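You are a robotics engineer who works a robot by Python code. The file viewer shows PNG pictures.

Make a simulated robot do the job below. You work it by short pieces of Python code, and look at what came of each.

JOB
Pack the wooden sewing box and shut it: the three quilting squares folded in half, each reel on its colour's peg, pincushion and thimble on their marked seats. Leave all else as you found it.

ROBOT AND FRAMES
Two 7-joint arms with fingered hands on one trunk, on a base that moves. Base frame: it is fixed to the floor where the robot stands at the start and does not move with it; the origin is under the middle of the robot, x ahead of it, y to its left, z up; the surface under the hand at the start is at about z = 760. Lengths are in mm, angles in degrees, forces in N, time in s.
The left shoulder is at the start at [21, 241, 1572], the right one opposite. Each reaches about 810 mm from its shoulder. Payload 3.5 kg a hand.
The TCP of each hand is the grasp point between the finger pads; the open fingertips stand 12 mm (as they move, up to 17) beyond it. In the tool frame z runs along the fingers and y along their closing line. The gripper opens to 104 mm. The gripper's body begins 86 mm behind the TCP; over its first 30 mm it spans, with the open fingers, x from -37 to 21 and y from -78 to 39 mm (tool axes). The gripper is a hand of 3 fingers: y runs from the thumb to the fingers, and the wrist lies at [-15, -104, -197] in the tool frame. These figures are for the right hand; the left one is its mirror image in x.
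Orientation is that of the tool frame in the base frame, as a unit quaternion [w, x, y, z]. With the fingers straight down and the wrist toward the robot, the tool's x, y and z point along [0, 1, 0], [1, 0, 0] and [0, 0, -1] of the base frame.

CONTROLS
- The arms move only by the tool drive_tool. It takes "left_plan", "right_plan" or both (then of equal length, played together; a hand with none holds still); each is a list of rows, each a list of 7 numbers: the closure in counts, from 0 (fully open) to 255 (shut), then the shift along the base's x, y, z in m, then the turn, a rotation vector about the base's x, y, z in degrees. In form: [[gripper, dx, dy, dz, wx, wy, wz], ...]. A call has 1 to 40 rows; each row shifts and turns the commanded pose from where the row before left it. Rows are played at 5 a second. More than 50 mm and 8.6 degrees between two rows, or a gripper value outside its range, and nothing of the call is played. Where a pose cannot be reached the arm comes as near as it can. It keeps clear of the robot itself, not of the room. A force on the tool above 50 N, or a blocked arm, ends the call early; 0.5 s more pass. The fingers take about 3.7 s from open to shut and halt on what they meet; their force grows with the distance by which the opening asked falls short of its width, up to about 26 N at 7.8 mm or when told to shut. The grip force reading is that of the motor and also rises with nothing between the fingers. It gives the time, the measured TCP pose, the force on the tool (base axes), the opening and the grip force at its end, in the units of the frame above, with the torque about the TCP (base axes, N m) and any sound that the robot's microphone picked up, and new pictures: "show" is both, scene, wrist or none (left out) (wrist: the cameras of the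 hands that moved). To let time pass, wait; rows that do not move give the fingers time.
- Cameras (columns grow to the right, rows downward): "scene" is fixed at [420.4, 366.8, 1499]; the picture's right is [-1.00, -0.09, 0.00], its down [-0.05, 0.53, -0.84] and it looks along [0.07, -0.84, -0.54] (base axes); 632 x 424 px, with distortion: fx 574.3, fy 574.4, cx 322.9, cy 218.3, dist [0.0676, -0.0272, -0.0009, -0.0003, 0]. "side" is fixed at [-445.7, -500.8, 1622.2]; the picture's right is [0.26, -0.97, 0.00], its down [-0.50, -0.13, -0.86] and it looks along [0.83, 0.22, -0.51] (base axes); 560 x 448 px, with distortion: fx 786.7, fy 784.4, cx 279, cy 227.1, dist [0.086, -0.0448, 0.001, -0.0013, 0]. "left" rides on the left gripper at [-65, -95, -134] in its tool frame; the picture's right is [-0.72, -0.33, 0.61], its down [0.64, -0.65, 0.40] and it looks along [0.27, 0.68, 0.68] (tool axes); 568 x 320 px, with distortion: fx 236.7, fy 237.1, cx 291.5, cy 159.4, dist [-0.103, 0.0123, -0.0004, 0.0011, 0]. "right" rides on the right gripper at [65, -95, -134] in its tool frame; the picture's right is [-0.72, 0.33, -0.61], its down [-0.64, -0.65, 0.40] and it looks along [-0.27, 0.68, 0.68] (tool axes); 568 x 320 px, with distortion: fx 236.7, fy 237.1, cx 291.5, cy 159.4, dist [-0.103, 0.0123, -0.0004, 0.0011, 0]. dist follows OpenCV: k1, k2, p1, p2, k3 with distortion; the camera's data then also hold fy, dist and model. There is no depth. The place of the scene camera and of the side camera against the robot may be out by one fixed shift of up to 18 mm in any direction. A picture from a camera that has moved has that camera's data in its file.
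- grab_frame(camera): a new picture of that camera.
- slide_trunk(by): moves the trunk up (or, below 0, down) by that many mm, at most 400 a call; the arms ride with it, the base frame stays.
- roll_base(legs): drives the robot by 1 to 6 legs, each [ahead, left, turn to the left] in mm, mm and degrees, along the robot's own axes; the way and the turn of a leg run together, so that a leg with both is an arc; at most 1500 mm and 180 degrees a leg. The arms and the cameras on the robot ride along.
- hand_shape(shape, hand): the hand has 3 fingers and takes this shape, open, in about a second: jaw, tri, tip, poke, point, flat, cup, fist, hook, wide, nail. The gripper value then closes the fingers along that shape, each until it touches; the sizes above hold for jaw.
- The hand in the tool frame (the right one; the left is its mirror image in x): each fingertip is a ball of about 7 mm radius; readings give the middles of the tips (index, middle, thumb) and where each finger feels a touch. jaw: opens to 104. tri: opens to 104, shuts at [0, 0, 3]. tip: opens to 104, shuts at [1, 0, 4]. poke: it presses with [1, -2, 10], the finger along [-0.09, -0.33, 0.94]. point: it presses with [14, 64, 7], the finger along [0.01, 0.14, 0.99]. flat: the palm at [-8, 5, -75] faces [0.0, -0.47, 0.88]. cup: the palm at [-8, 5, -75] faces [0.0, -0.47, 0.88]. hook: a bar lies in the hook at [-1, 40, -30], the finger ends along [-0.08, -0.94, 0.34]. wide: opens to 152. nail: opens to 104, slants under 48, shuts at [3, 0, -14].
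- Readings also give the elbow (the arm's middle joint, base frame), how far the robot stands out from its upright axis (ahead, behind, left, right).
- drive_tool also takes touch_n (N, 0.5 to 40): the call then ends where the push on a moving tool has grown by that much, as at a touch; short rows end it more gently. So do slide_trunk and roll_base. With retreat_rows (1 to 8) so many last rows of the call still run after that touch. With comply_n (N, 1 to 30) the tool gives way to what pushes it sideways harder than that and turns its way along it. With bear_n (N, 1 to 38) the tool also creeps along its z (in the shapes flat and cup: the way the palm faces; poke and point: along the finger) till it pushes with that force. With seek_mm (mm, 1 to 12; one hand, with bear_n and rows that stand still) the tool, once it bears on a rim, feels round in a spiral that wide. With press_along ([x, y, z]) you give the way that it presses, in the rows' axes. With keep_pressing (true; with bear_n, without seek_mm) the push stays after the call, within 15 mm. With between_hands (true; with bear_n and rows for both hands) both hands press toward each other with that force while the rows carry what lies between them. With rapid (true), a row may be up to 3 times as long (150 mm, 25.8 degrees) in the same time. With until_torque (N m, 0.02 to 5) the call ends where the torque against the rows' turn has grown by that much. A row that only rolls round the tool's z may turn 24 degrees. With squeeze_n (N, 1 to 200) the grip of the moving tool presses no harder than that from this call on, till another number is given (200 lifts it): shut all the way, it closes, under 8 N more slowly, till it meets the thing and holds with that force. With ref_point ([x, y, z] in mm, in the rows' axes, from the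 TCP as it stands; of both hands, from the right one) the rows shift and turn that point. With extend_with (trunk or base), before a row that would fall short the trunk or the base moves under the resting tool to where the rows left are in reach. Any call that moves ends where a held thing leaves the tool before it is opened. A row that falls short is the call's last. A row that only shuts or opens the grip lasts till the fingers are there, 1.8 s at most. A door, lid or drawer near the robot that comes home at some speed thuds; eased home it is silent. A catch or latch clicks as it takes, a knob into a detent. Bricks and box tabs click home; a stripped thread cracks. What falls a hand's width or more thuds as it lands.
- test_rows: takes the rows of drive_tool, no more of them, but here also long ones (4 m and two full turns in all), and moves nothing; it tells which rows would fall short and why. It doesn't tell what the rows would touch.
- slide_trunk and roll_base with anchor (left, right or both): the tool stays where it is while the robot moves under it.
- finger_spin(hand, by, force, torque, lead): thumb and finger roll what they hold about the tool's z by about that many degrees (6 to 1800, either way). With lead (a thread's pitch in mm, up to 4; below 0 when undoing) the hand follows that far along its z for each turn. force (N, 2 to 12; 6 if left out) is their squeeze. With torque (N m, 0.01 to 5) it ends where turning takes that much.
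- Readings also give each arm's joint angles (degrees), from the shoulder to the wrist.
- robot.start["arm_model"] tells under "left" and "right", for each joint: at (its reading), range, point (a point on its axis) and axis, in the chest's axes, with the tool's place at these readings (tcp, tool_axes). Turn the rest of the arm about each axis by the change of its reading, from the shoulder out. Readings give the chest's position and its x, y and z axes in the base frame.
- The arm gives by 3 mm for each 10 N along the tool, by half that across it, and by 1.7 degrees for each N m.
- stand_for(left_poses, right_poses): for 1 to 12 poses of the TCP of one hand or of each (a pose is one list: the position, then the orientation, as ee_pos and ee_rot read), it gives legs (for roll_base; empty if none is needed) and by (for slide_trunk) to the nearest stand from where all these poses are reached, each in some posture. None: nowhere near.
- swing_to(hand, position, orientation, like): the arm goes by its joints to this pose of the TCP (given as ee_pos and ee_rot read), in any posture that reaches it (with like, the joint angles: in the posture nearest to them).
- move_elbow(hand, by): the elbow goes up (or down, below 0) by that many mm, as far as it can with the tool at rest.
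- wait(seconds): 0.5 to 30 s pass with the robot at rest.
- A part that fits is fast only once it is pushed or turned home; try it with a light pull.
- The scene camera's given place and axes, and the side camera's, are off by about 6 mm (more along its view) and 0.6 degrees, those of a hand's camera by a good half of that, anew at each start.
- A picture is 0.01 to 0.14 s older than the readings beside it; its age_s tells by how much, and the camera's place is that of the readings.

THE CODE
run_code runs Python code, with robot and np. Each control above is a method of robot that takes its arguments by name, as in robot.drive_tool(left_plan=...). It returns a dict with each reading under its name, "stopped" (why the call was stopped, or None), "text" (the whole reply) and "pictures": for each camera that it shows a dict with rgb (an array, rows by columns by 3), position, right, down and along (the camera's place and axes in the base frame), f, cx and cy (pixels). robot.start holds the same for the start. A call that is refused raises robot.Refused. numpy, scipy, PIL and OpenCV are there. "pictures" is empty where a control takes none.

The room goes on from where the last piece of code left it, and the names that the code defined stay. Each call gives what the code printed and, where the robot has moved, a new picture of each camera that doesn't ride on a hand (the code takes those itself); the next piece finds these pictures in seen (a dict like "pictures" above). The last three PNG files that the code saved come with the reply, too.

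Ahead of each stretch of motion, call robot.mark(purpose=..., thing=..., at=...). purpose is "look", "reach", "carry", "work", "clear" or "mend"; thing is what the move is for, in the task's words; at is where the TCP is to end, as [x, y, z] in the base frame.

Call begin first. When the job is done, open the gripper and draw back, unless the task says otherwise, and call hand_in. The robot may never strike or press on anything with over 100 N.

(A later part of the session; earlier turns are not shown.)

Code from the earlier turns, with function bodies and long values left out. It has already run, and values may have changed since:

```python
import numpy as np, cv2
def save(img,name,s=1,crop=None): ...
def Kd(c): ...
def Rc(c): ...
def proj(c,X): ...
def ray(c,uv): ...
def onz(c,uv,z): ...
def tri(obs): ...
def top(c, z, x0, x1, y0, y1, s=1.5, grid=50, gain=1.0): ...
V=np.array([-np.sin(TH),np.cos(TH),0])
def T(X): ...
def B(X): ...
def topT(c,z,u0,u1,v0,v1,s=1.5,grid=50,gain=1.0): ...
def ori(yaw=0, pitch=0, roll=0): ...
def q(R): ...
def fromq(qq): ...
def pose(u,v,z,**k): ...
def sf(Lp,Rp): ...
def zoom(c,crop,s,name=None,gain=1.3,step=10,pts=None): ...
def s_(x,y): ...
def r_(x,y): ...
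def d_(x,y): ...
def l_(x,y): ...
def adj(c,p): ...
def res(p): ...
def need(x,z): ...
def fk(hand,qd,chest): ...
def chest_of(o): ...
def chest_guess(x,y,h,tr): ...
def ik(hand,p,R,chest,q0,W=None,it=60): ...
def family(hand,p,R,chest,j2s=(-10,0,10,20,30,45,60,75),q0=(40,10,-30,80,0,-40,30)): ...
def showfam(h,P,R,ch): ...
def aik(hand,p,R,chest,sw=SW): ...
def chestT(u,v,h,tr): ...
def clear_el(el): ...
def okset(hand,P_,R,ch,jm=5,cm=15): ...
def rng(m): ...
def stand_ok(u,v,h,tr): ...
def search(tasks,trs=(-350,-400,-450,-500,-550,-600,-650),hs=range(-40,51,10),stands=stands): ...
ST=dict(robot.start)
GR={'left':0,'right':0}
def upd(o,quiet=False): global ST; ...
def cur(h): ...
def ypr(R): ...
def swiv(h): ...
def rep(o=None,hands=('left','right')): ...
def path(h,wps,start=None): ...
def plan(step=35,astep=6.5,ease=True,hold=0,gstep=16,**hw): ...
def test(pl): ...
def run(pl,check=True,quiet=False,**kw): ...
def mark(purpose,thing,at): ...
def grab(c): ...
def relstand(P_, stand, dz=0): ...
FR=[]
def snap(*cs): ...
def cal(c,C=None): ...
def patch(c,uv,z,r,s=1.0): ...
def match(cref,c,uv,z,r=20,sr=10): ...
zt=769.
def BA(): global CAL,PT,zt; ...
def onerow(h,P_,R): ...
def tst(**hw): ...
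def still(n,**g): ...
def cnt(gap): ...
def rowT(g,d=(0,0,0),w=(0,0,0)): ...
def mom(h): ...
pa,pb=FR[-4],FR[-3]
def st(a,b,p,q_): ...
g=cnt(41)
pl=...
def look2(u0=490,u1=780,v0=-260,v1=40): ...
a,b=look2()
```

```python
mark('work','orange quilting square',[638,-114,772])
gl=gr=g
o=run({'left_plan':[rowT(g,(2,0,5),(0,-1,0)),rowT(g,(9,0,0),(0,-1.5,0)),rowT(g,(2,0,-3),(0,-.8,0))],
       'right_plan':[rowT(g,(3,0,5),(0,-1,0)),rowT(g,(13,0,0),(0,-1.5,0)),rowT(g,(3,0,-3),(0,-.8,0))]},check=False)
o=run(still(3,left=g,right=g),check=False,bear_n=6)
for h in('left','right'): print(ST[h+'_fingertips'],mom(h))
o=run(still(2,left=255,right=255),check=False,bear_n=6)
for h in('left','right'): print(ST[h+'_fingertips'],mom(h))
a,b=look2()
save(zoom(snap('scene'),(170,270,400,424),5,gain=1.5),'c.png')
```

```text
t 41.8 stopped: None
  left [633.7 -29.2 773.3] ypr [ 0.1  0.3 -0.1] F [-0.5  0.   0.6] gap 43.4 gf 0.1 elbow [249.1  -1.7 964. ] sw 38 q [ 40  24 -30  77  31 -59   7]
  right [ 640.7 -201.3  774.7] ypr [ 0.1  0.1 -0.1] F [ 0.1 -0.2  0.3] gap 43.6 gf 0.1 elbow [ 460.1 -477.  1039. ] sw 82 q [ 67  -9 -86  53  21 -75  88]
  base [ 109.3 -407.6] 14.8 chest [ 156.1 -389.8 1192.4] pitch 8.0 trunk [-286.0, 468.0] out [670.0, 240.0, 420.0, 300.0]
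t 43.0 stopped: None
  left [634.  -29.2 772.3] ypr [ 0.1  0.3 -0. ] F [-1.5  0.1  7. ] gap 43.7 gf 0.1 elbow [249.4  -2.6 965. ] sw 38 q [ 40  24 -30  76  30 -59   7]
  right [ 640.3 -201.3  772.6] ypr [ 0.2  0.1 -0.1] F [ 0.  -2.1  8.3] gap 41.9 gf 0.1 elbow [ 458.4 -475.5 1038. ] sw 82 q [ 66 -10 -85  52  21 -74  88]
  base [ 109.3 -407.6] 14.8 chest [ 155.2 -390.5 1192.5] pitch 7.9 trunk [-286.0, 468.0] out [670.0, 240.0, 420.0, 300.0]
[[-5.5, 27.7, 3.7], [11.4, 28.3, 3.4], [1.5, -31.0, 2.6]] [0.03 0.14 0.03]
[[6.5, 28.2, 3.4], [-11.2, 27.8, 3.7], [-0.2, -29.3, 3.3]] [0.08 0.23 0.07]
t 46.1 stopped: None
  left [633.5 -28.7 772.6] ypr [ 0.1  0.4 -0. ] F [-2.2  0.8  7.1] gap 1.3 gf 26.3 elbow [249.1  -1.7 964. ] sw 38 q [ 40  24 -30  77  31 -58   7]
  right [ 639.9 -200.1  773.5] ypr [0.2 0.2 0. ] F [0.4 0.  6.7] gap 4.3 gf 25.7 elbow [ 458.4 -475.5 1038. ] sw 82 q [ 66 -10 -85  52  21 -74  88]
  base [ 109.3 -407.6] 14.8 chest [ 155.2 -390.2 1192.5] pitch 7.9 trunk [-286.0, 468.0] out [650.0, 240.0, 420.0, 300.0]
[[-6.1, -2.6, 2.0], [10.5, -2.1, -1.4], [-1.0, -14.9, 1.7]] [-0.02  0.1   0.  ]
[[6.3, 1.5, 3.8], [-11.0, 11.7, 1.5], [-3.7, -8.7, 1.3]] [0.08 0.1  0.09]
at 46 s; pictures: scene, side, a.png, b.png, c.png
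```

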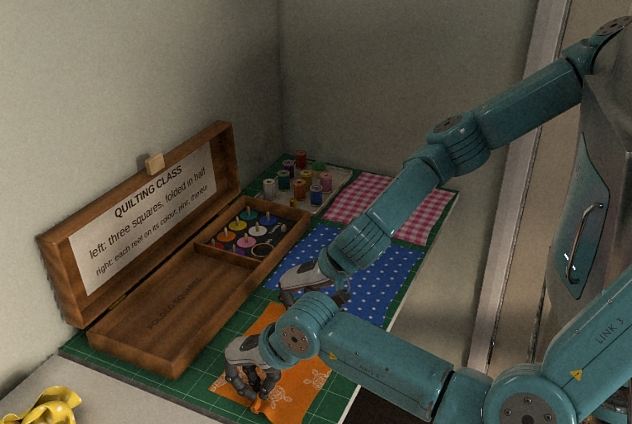

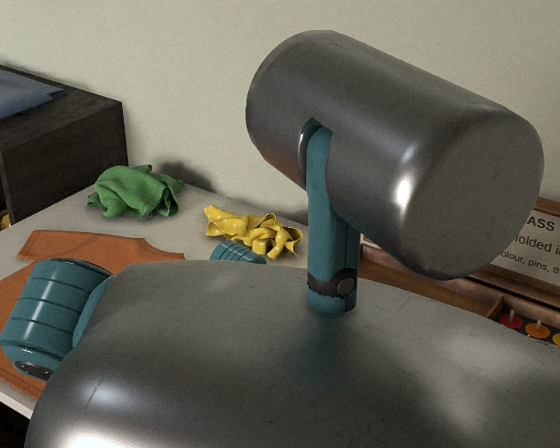

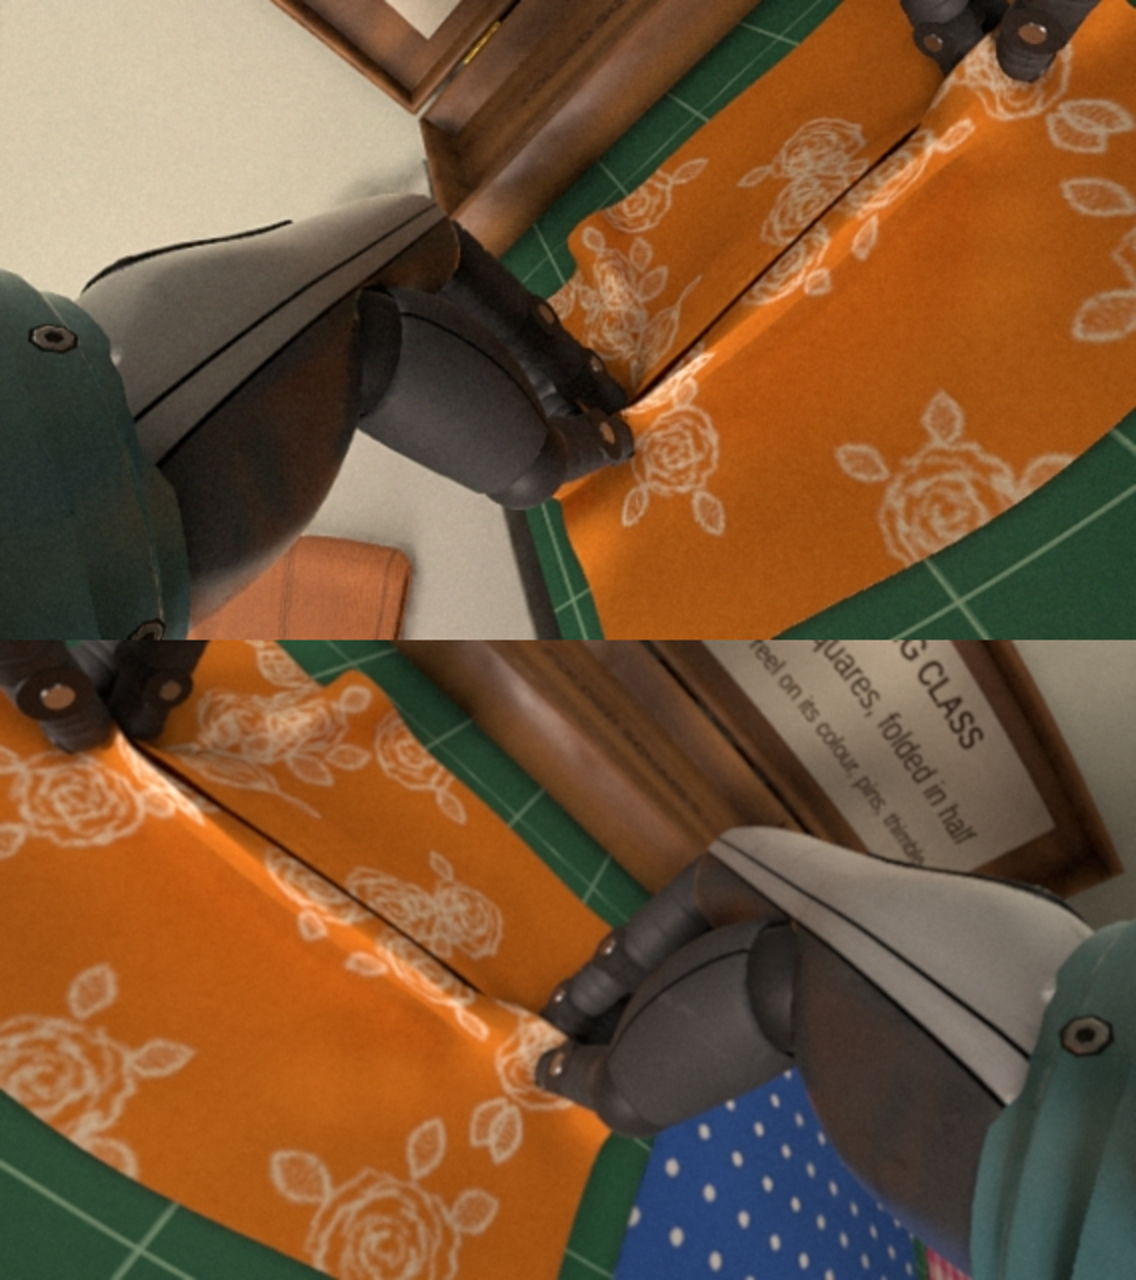

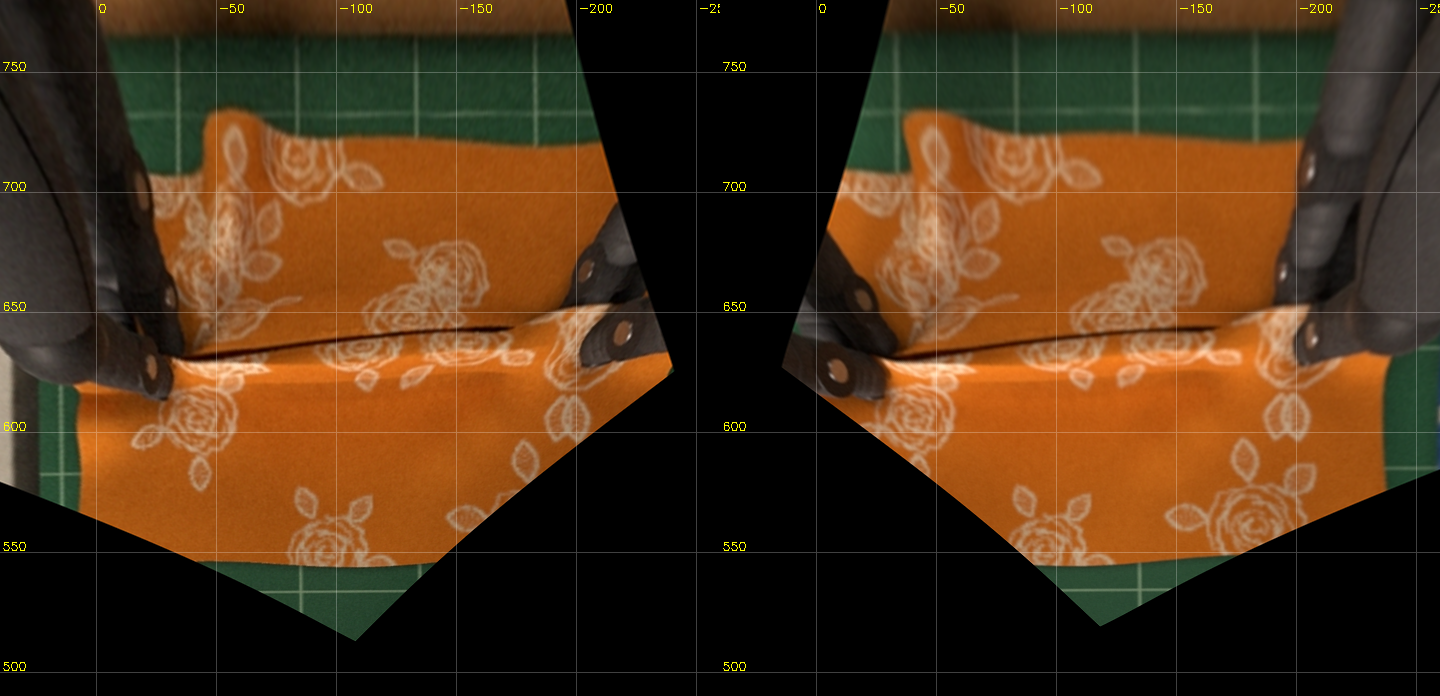

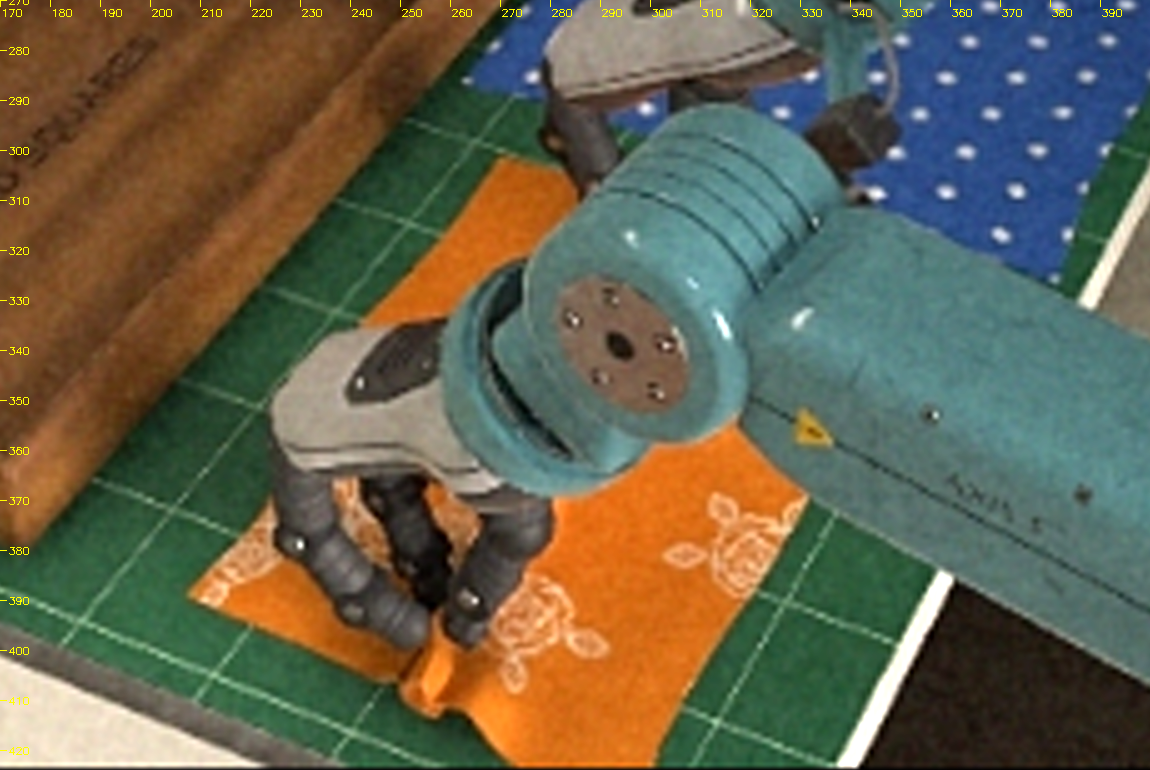

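```python
GR['left']=GR['right']=255
mark('carry','orange quilting square',[700,-125,890])
o=run(plan(left=[([635,-29,800],ori()),([650,-32,880],ori(pitch=3))],right=[([638,-201,800],ori()),([650,-204,880],ori(pitch=3))],step=[9,22]))
for h in('left','right'): print(ST[h+'_fingertips'],mom(h))
a,b=snap('left','right'); save(np.vstack([a['rgb'],b['rgb']]),'a.png',2)
save(zoom(snap('scene'),(170,240,400,424),5,gain=1.5),'c.png')
```

```text
t 48.4 stopped: None
  left [650.4 -32.  876.2] ypr [ 0.1  2.7 -0.1] F [ 0.2  0.1 -0.4] gap 0.0 gf 26.2 elbow [270.4  12.6 990. ] sw 37 q [ 47  26 -28  87  33 -72  10]
  right [ 650.7 -205.1  876.8] ypr [-0.2  2.9 -0.3] F [0. 0. 0.] gap 2.5 gf 26.0 elbow [ 494.5 -495.2 1085. ] sw 87 q [ 77  -4 -84  68  28 -87  88]
  base [ 109.3 -407.6] 14.8 chest [ 156.3 -389.8 1192.2] pitch 8.0 trunk [-286.0, 468.0] out [660.0, 240.0, 430.0, 300.0]
[[-6.2, -0.4, 3.7], [11.3, -2.2, 2.1], [0.4, -12.8, 1.4]] [-0.05 -0.01 -0.05]
[[7.0, 2.1, 4.5], [-9.5, 10.9, 1.3], [-2.4, -8.3, 0.7]] [0.03 0.   0.01]
at 50 s; pictures: scene, side, a.png, c.png
```

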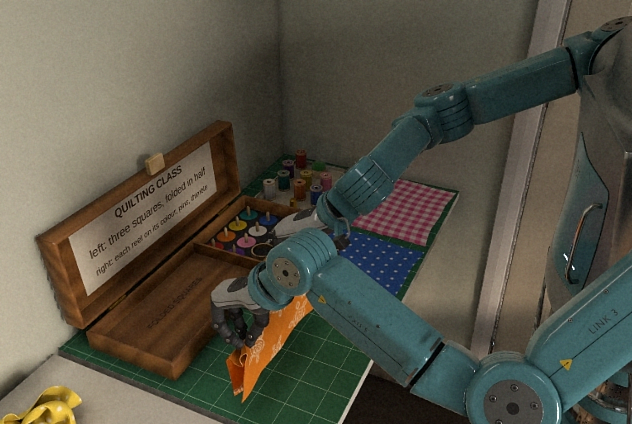

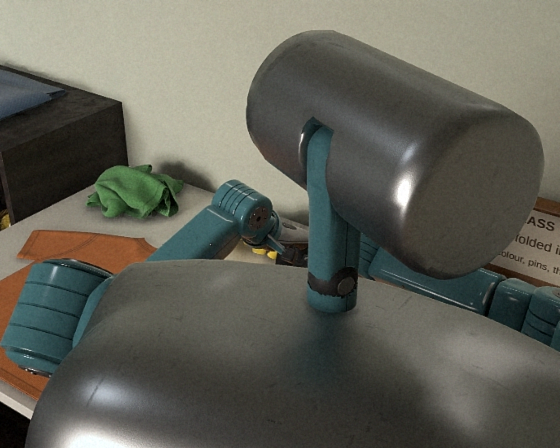

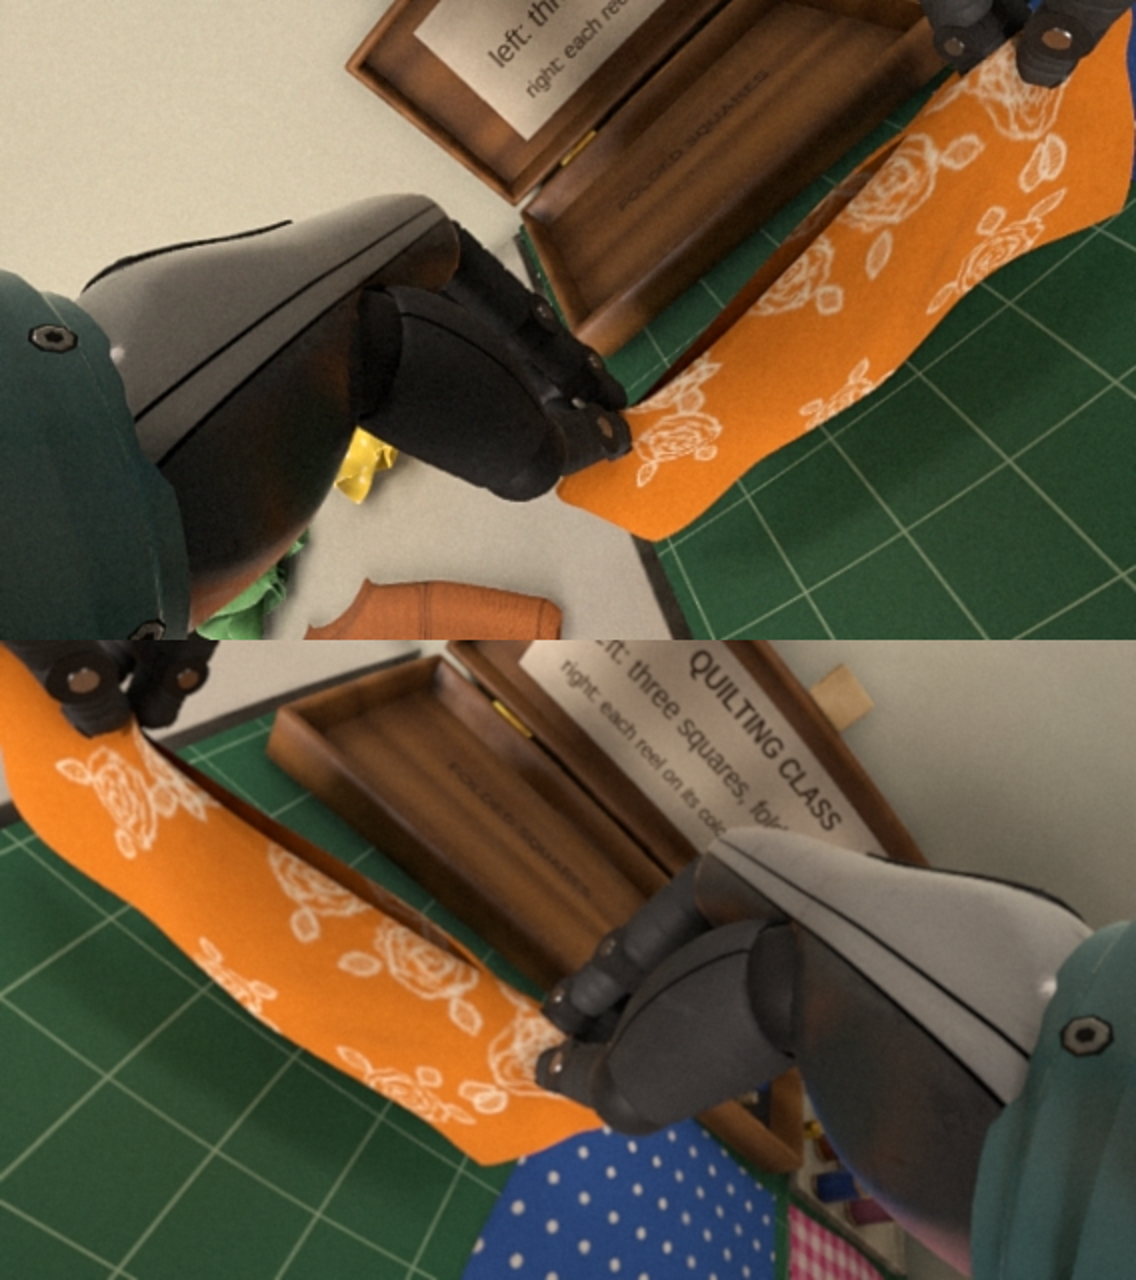

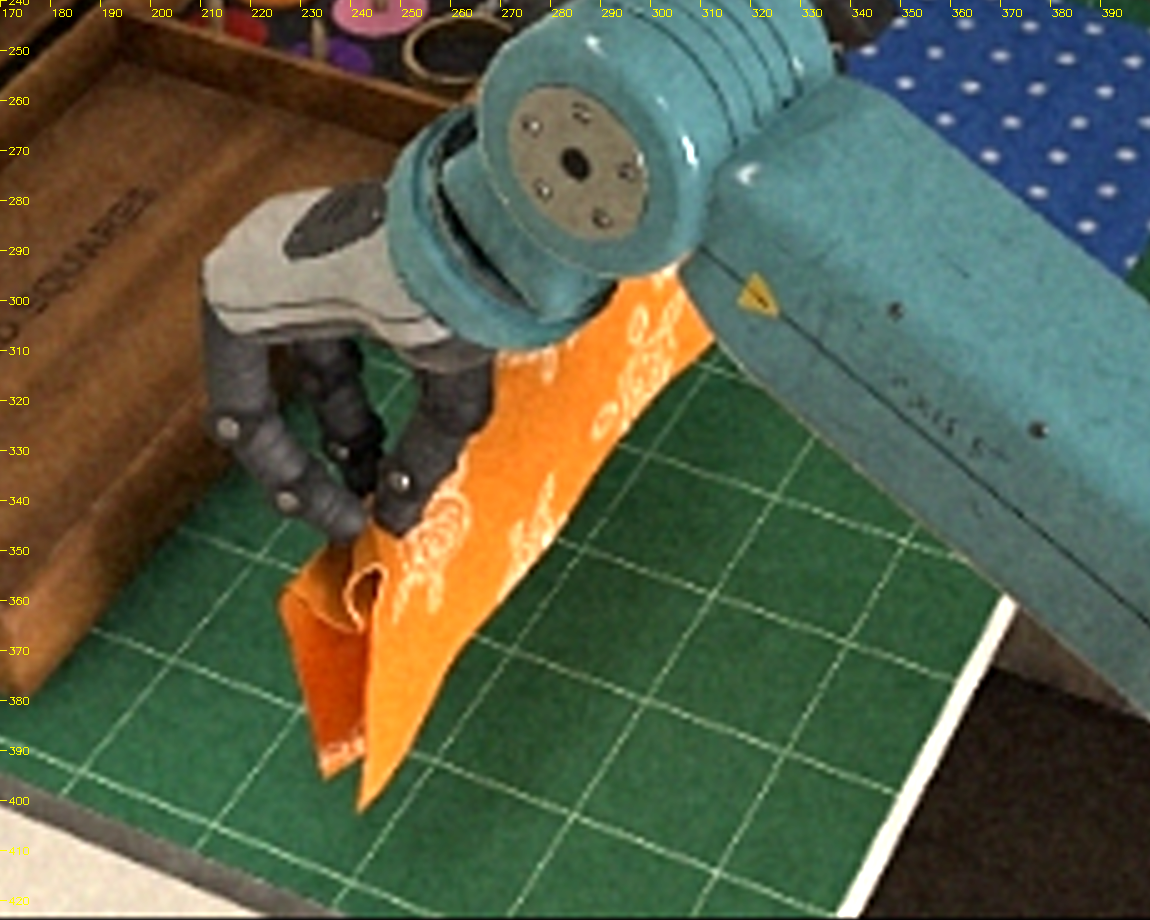

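```python
sc=FR[-1]
X,e=tri([(cal(a),l_(657,541)),(cal(sc),(170+358/5,240+813/5))]); print('near-left corner',T(X),e)
print('near-right corner',st(a,b,(1122,212),(487,1163)))
def onv(c,uv,v):
    c=cal(c); r=ray(c,uv)[0]; p=c['position']; return T(p+r*((v-p@V)/(r@V)))
vv=T(X)[1]
for n,p in dict(farcorner=(324,779),farcrest=(279,598),valley=(360,630),nearcrest=(375,565)).items(): print(n,onv(sc,(170+p[0]/5,240+p[1]/5),vv))
print(st(a,b,(975,255),(405,1085)),st(a,b,(835,395),(235,975)))
save(np.hstack([zoom(a,(400,0,568,140),4.3,gain=1.3),zoom(b,(170,140,338,280),4.3,gain=1.3)]),'a.png')
```

```text
near-left corner [631.2  10.2 788.5] [array([-0.6, -0.8]), array([0.5, 0.3])]
near-right corner (array([ 632.6, -236.4,  782.9]), [array([-4.3, -5.1]), array([-3.7,  4.1])])
farcorner [643.3  10.2 798.3]
farcrest [651.4  10.2 872.2]
valley [623.9  10.2 871.7]
nearcrest [616.3  10.2 901.3]
(array([ 643.3, -179.4,  798. ]), [array([2.8, 1.9]), array([ 1.4, -2.6])]) (array([631.1, -98.4, 807.5]), [array([0., 0.]), array([ 0., -0.])])
at 50 s; pictures: a.png
```

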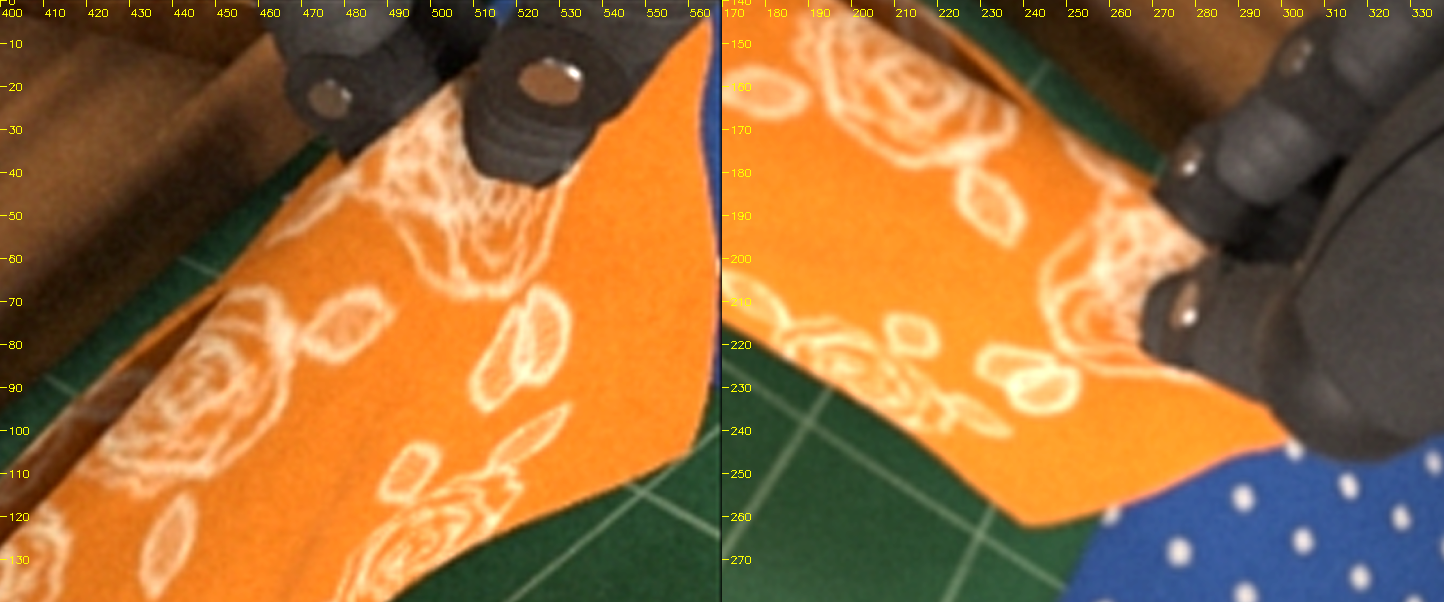

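```python
mark('carry','orange quilting square',[870,-152,788])
o=run(plan(left=[([750,-65,880],ori(pitch=5))],right=[([750,-237.5,880],ori(pitch=5))],step=25))
for pit in (0,5,10): print(pit,tst(left=([872,-65,786],ori(pitch=pit)),right=([872,-238,786],ori(pitch=pit))))
```

```text
t 51.7 stopped: None
  left [749.2 -65.3 880.2] ypr [-0.2  5.2  0.1] F [0.2 0.2 0.4] gap 0.0 gf 26.4 elbow [ 350.1  -44.3 1034. ] sw 34 q [ 62  11 -32  56  29 -60   5]
  right [ 750.4 -237.3  880.3] ypr [0.  5.1 0.1] F [-0.1  0.2  0.7] gap 2.5 gf 25.7 elbow [ 501.6 -500.  1098. ] sw 85 q [ 79  -3 -81  51  28 -72  76]
  base [ 109.3 -407.6] 14.8 chest [ 156.3 -389.8 1192.2] pitch 8.0 trunk [-286.0, 468.0] out [750.0, 240.0, 360.0, 300.0]
0 left hand would fall short: row 1 (row 1: the arm is stretched; short by 111.0 mm and 4.0 degrees; the last pose is in reach with the trunk moved by -250.0 mm; with extend_with the robot looks for a place from which the rows are i | right hand would fall short: row 1 (row 1: the arm is stretched; short by 109.0 mm and 4.0 degrees; the last pose is in reach with the trunk moved by -200.0 mm; with extend_with the robot looks for a place from which the rows are 
5 left hand would fall short: row 1 (row 1: the arm is stretched; short by 107.0 mm and 0.0 degrees; the last pose is in reach with the trunk moved by -200.0 mm; with extend_with the robot looks for a place from which the rows are i | right hand would fall short: row 1 (row 1: the arm is stretched; short by 105.0 mm and 0.0 degrees; the last pose is in reach with the trunk moved by -250.0 mm; with extend_with the robot looks for a place from which the rows are 
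10 left hand would fall short: row 1 (row 1: the arm is stretched; short by 102.0 mm and 3.0 degrees; the last pose is in reach with the trunk moved by -250.0 mm; with extend_with the robot looks for a place from which the rows are i | right hand would fall short: row 1 (row 1: the arm is stretched; short by 100.0 mm and 3.0 degrees; the last pose is in reach with the trunk moved by -250.0 mm; with extend_with the robot looks for a place from which the rows are
at 52 s; pictures: scene, side
```

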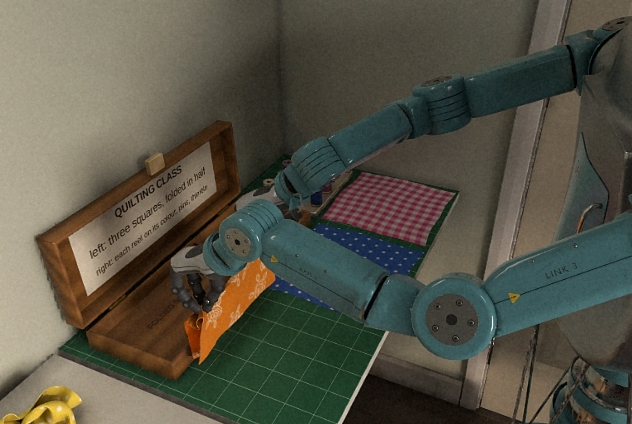

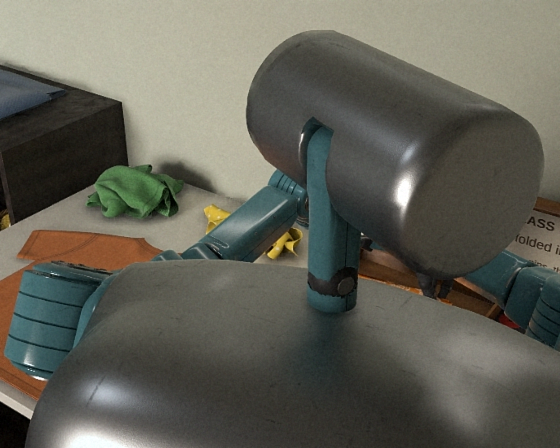

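```python
o=upd(robot.slide_trunk(by=-235,anchor='both'))
for pit in (0,5,10): print(pit,tst(left=([872,-65,786],ori(pitch=pit)),right=([872,-238,786],ori(pitch=pit))))
print(tst(left=([905,-65,786],ori(pitch=5)),right=([905,-238,786],ori(pitch=5))))
a,b=snap('left','right'); save(np.vstack([a['rgb'],b['rgb']]),'a.png',2)
```

```text
t 56.7 stopped: None
  left [749.8 -65.1 880.2] ypr [-0.2  5.3  0.2] F [-0.1  0.1  1. ] gap 0.0 gf 26.1 elbow [454.5  13.5 857. ] sw 36 q [  90   16  -25   91   34 -103   16]
  right [ 750.4 -237.7  880.3] ypr [-0.1  5.1  0.1] F [-0.1 -0.1  0.6] gap 2.5 gf 26.4 elbow [ 619.3 -509.8  956. ] sw 101 q [ 113    4  -66   84   41 -110   77]
  base [ 109.3 -407.6] 14.8 chest [ 248.4 -365.1  957.8] pitch 23.8 trunk [-51.0, 703.0] out [750.0, 240.0, 380.0, 310.0]
0 every row is in reach
5 every row is in reach
10 every row is in reach
left hand would fall short: row 1 (row 1: the arm is stretched; short by 4.0 mm and 0.0 degrees; the last pose is in reach with the trunk moved by -50.0 mm; with extend_with the robot looks for a place from which the rows are in r
at 58 s; pictures: scene, side, a.png
```

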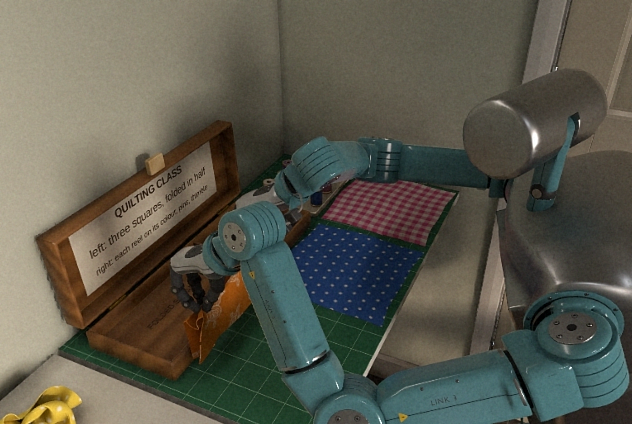

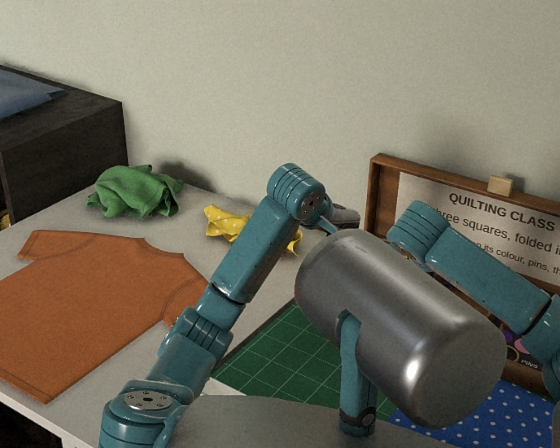

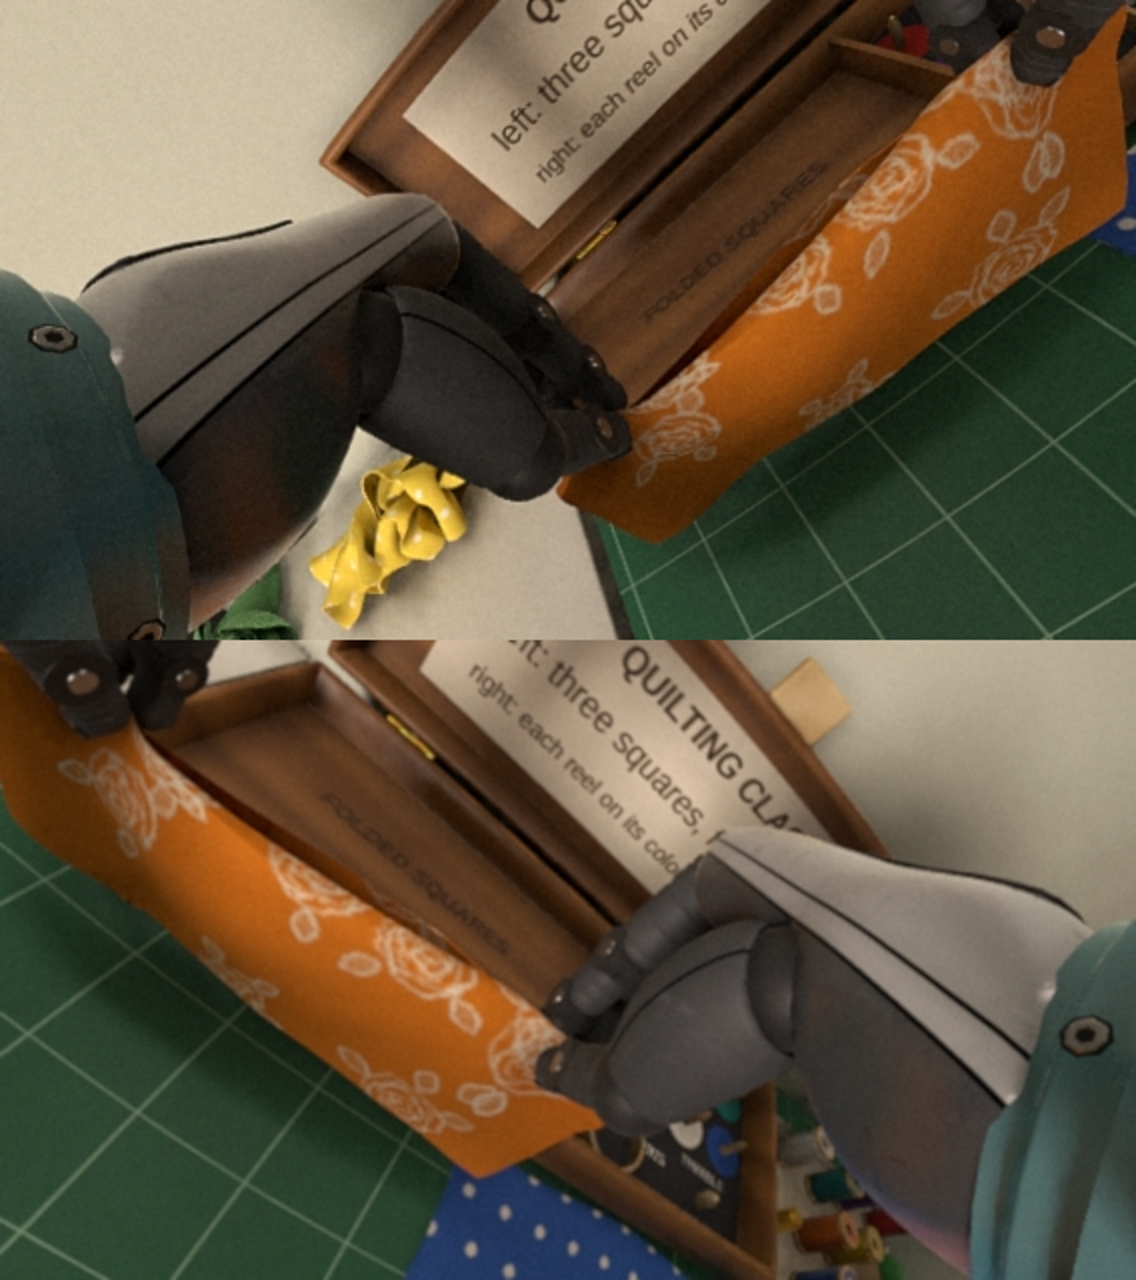

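```python
def both(pts,vl,vr): return dict(left=[([u,vl,z],ori(pitch=p)) for u,z,p in pts],right=[([u,vr,z],ori(pitch=p)) for u,z,p in pts])
o=run(plan(**both([(800,862,5),(845,835,4),(872,806,2),(879,790,1)],-65.5,-238),step=[20,16,12,8]))
a,b=snap('left','right'); save(np.vstack([a['rgb'],b['rgb']]),'a.png',2)
save(np.hstack([topT(cal(a),776,740,980,-310,20,2.2),topT(cal(b),776,740,980,-310,20,2.2)]),'b.png')
save(zoom(snap('scene'),(70,220,300,400),5,gain=1.5),'c.png')
```

```text
t 60.9 stopped: None
  left [879.2 -65.3 790.4] ypr [ 0.1  1.1 -0.1] F [-0.1  0.2  1.2] gap 0.0 gf 25.7 elbow [497.4 -59.1 924. ] sw 39 q [105   1 -33  32  34 -69   2]
  right [ 879.2 -237.7  790.2] ypr [-0.1  1.5  0.2] F [0.  0.5 1.4] gap 2.5 gf 25.9 elbow [ 610.1 -479.1  944. ] sw 93 q [112  -2 -74  45  44 -80  61]
  base [ 109.3 -407.6] 14.8 chest [ 248.5 -365.2  956.7] pitch 23.8 trunk [-51.0, 703.0] out [880.0, 240.0, 300.0, 300.0]
at 61 s; pictures: scene, side, a.png, b.png, c.png
```

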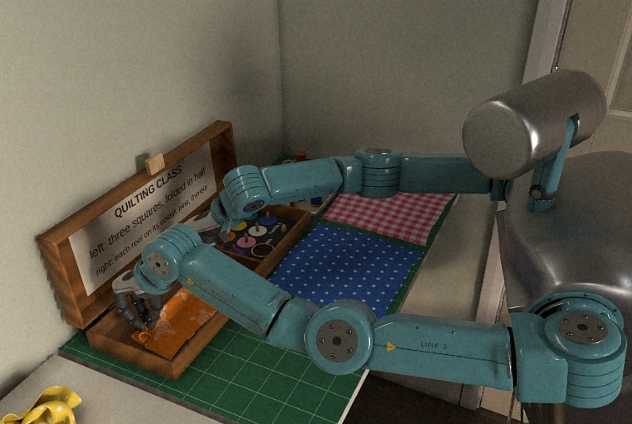

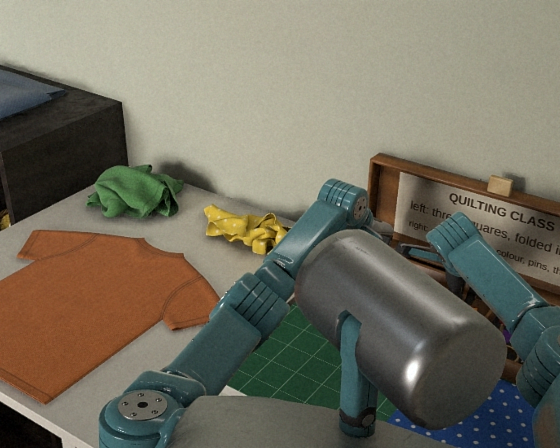

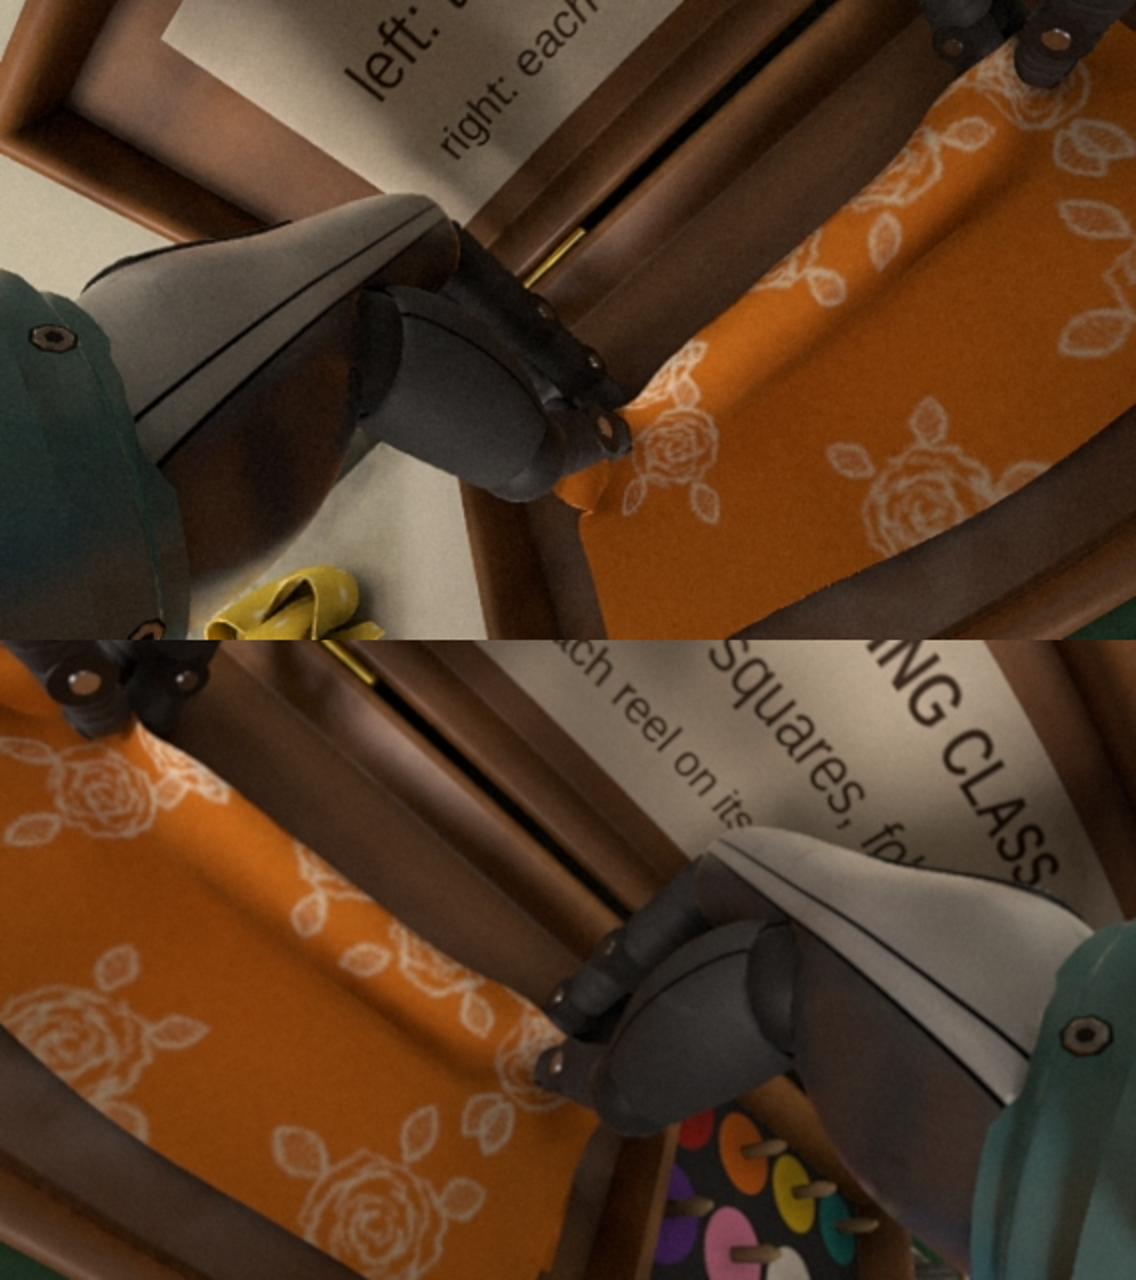

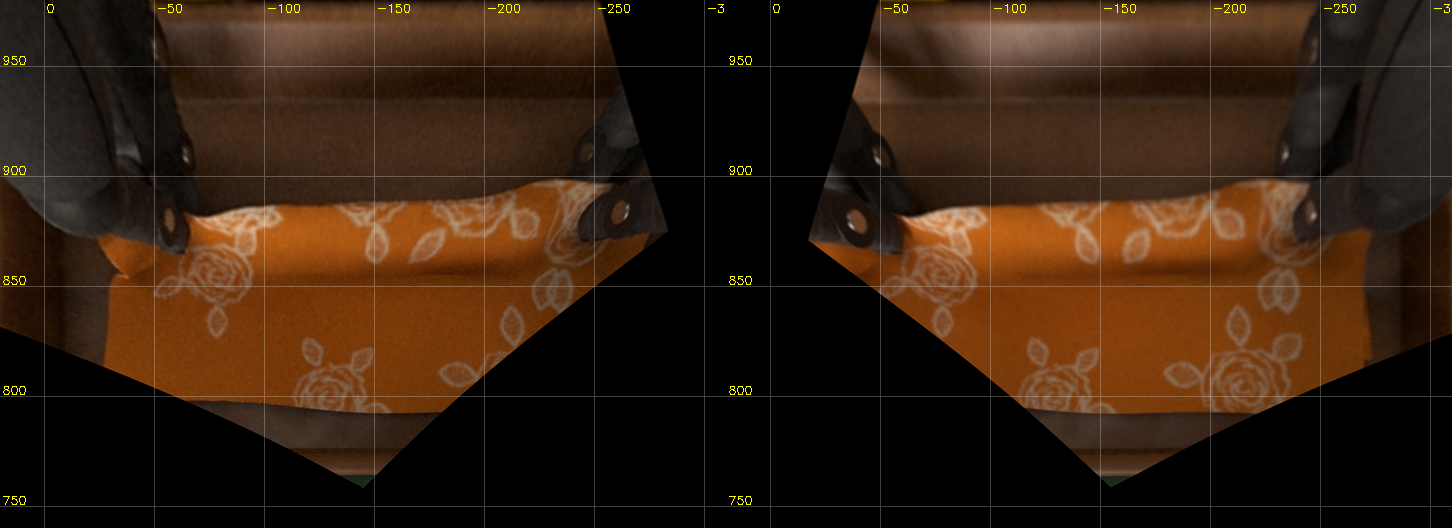

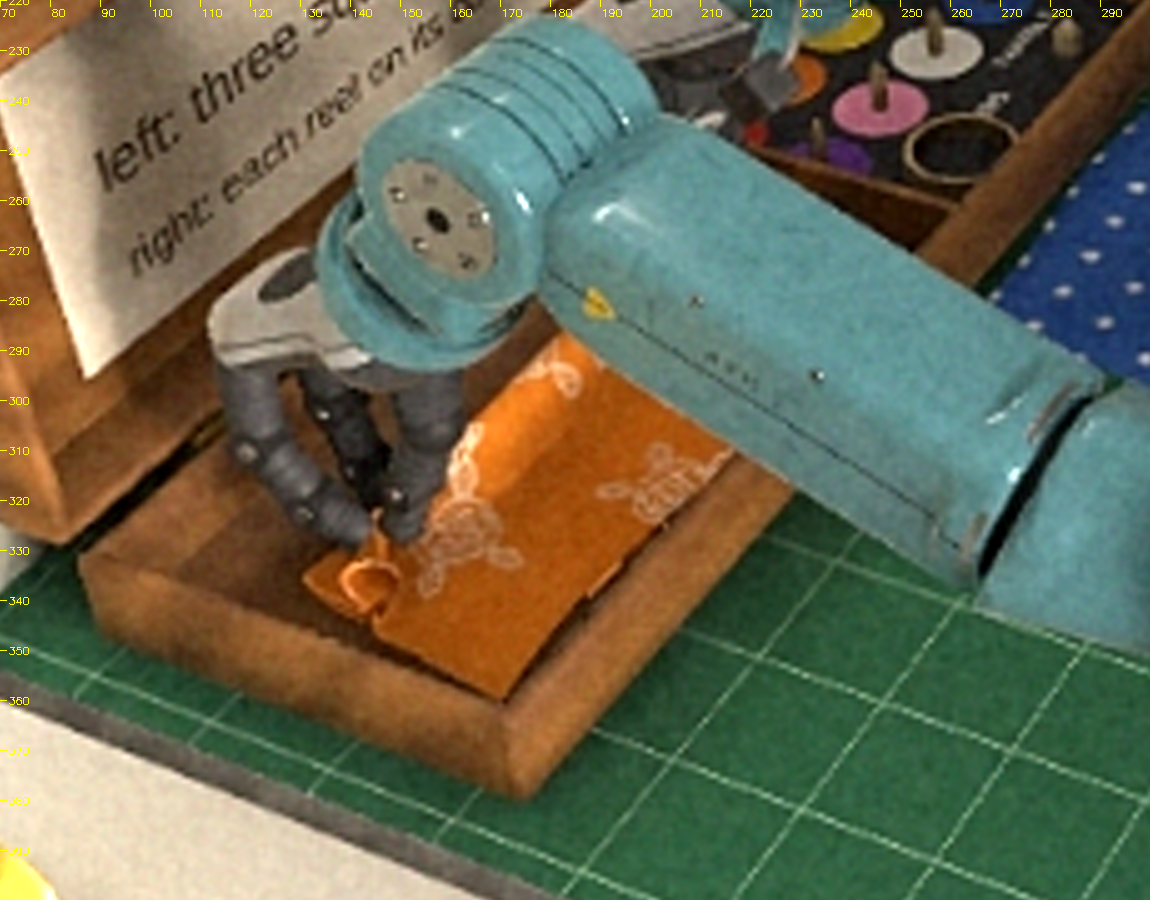

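```python
mark('clear','orange quilting square',[892,-152,815])
g=cnt(28)
def bothg(pts,vl,vr): return dict(left=[([u,vl,z],ori(pitch=p),g_) for u,z,p,g_ in pts],right=[([u,vr,z],ori(pitch=p),g_) for u,z,p,g_ in pts])
o=run(plan(**bothg([(892,794,2,g),(893,815,2,g)],-65.5,-238),step=[4,10],gstep=13))
def lookbox():
    a,b=snap('left','right'); save(np.vstack([a['rgb'],b['rgb']]),'a.png',2)
    save(np.hstack([topT(cal(a),776,740,980,-310,20,2.2,gain=1.4),topT(cal(b),776,740,980,-310,20,2.2,gain=1.4)]),'b.png')
    save(zoom(snap('scene'),(70,220,300,400),5,gain=1.6),'c.png'); return a,b
a,b=lookbox()
```

```text
NOT RUN: left hand would fall short: row 8 (row 8: the arm is stretched; short by 11.0 mm and 0.0 degrees; the last pose is in reach with the trunk moved by -50.0 mm; with extend_with the robot looks for a place from which the rows are in reach)
left fingertips at the last pose, as now bent (base frame): [[812.0, -376.0, 812.0], [816.0, -360.0, 814.0], [802.0, -367.0, 812.0]]
right fingertips at the last pose, as now bent (base frame): [[759.0, -527.0, 810.0], [762.0, -546.0, 813.0], [747.0, -532.0, 813.0]]
Traceback (most recent call last):
  File "code35", line 5, in <module>
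    o=run(plan(**bothg([(892,794,2,g),(893,815,2,g)],-65.5,-238),step=[4,10],gstep=13))
  File "code12", line 56, in run
    if 'every row is in reach' not in t: print('NOT RUN:',t); raise RuntimeError('reach')
                                                              ^^^^^^^^^^^^^^^^^^^^^^^^^^^
RuntimeError: reach
at 61 s; pictures: scene, side
```

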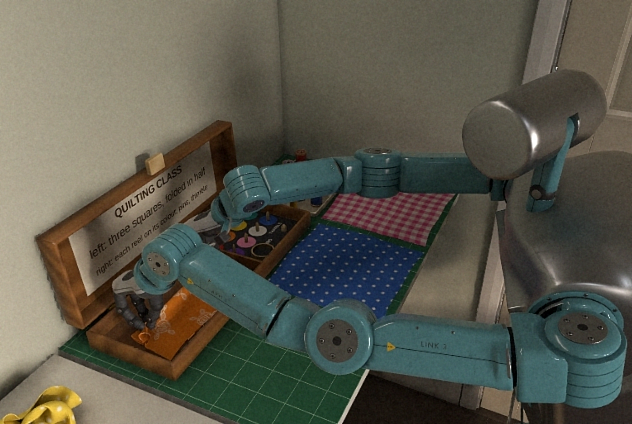

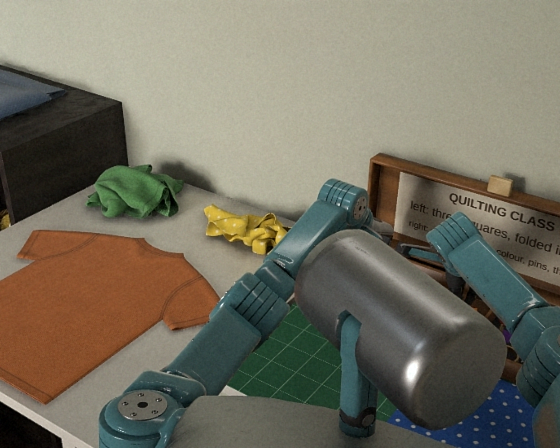

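```python
o=run(plan(**bothg([(889,794,5,g),(890,815,9,g)],-65.5,-238),step=[4,10],gstep=13))
def lookbox():
    a,b=snap('left','right'); save(np.vstack([a['rgb'],b['rgb']]),'a.png',2)
    save(np.hstack([topT(cal(a),776,740,980,-310,20,2.2,gain=1.4),topT(cal(b),776,740,980,-310,20,2.2,gain=1.4)]),'b.png')
    save(zoom(snap('scene'),(70,220,300,400),5,gain=1.6),'c.png'); return a,b
a,b=lookbox()
```

```text
t 63.2 stopped: None
  left [889.6 -65.3 814.5] ypr [ 0.2  8.7 -0. ] F [0.2 0.6 1.1] gap 27.7 gf 0.1 elbow [491.5 -43.2 904. ] sw 39 q [101   4 -33  44  32 -68   5]
  right [ 890.7 -238.2  814.1] ypr [-0.1  8.6 -0.1] F [-0.1  0.4  0.3] gap 27.0 gf 0.0 elbow [ 613.9 -489.4  955. ] sw 100 q [114   0 -79  51  42 -79  66]
  base [ 109.3 -407.6] 14.8 chest [ 248.7 -365.1  956.7] pitch 23.8 trunk [-51.0, 703.0] out [900.0, 240.0, 320.0, 300.0]
at 63 s; pictures: scene, side, a.png, b.png, c.png
```

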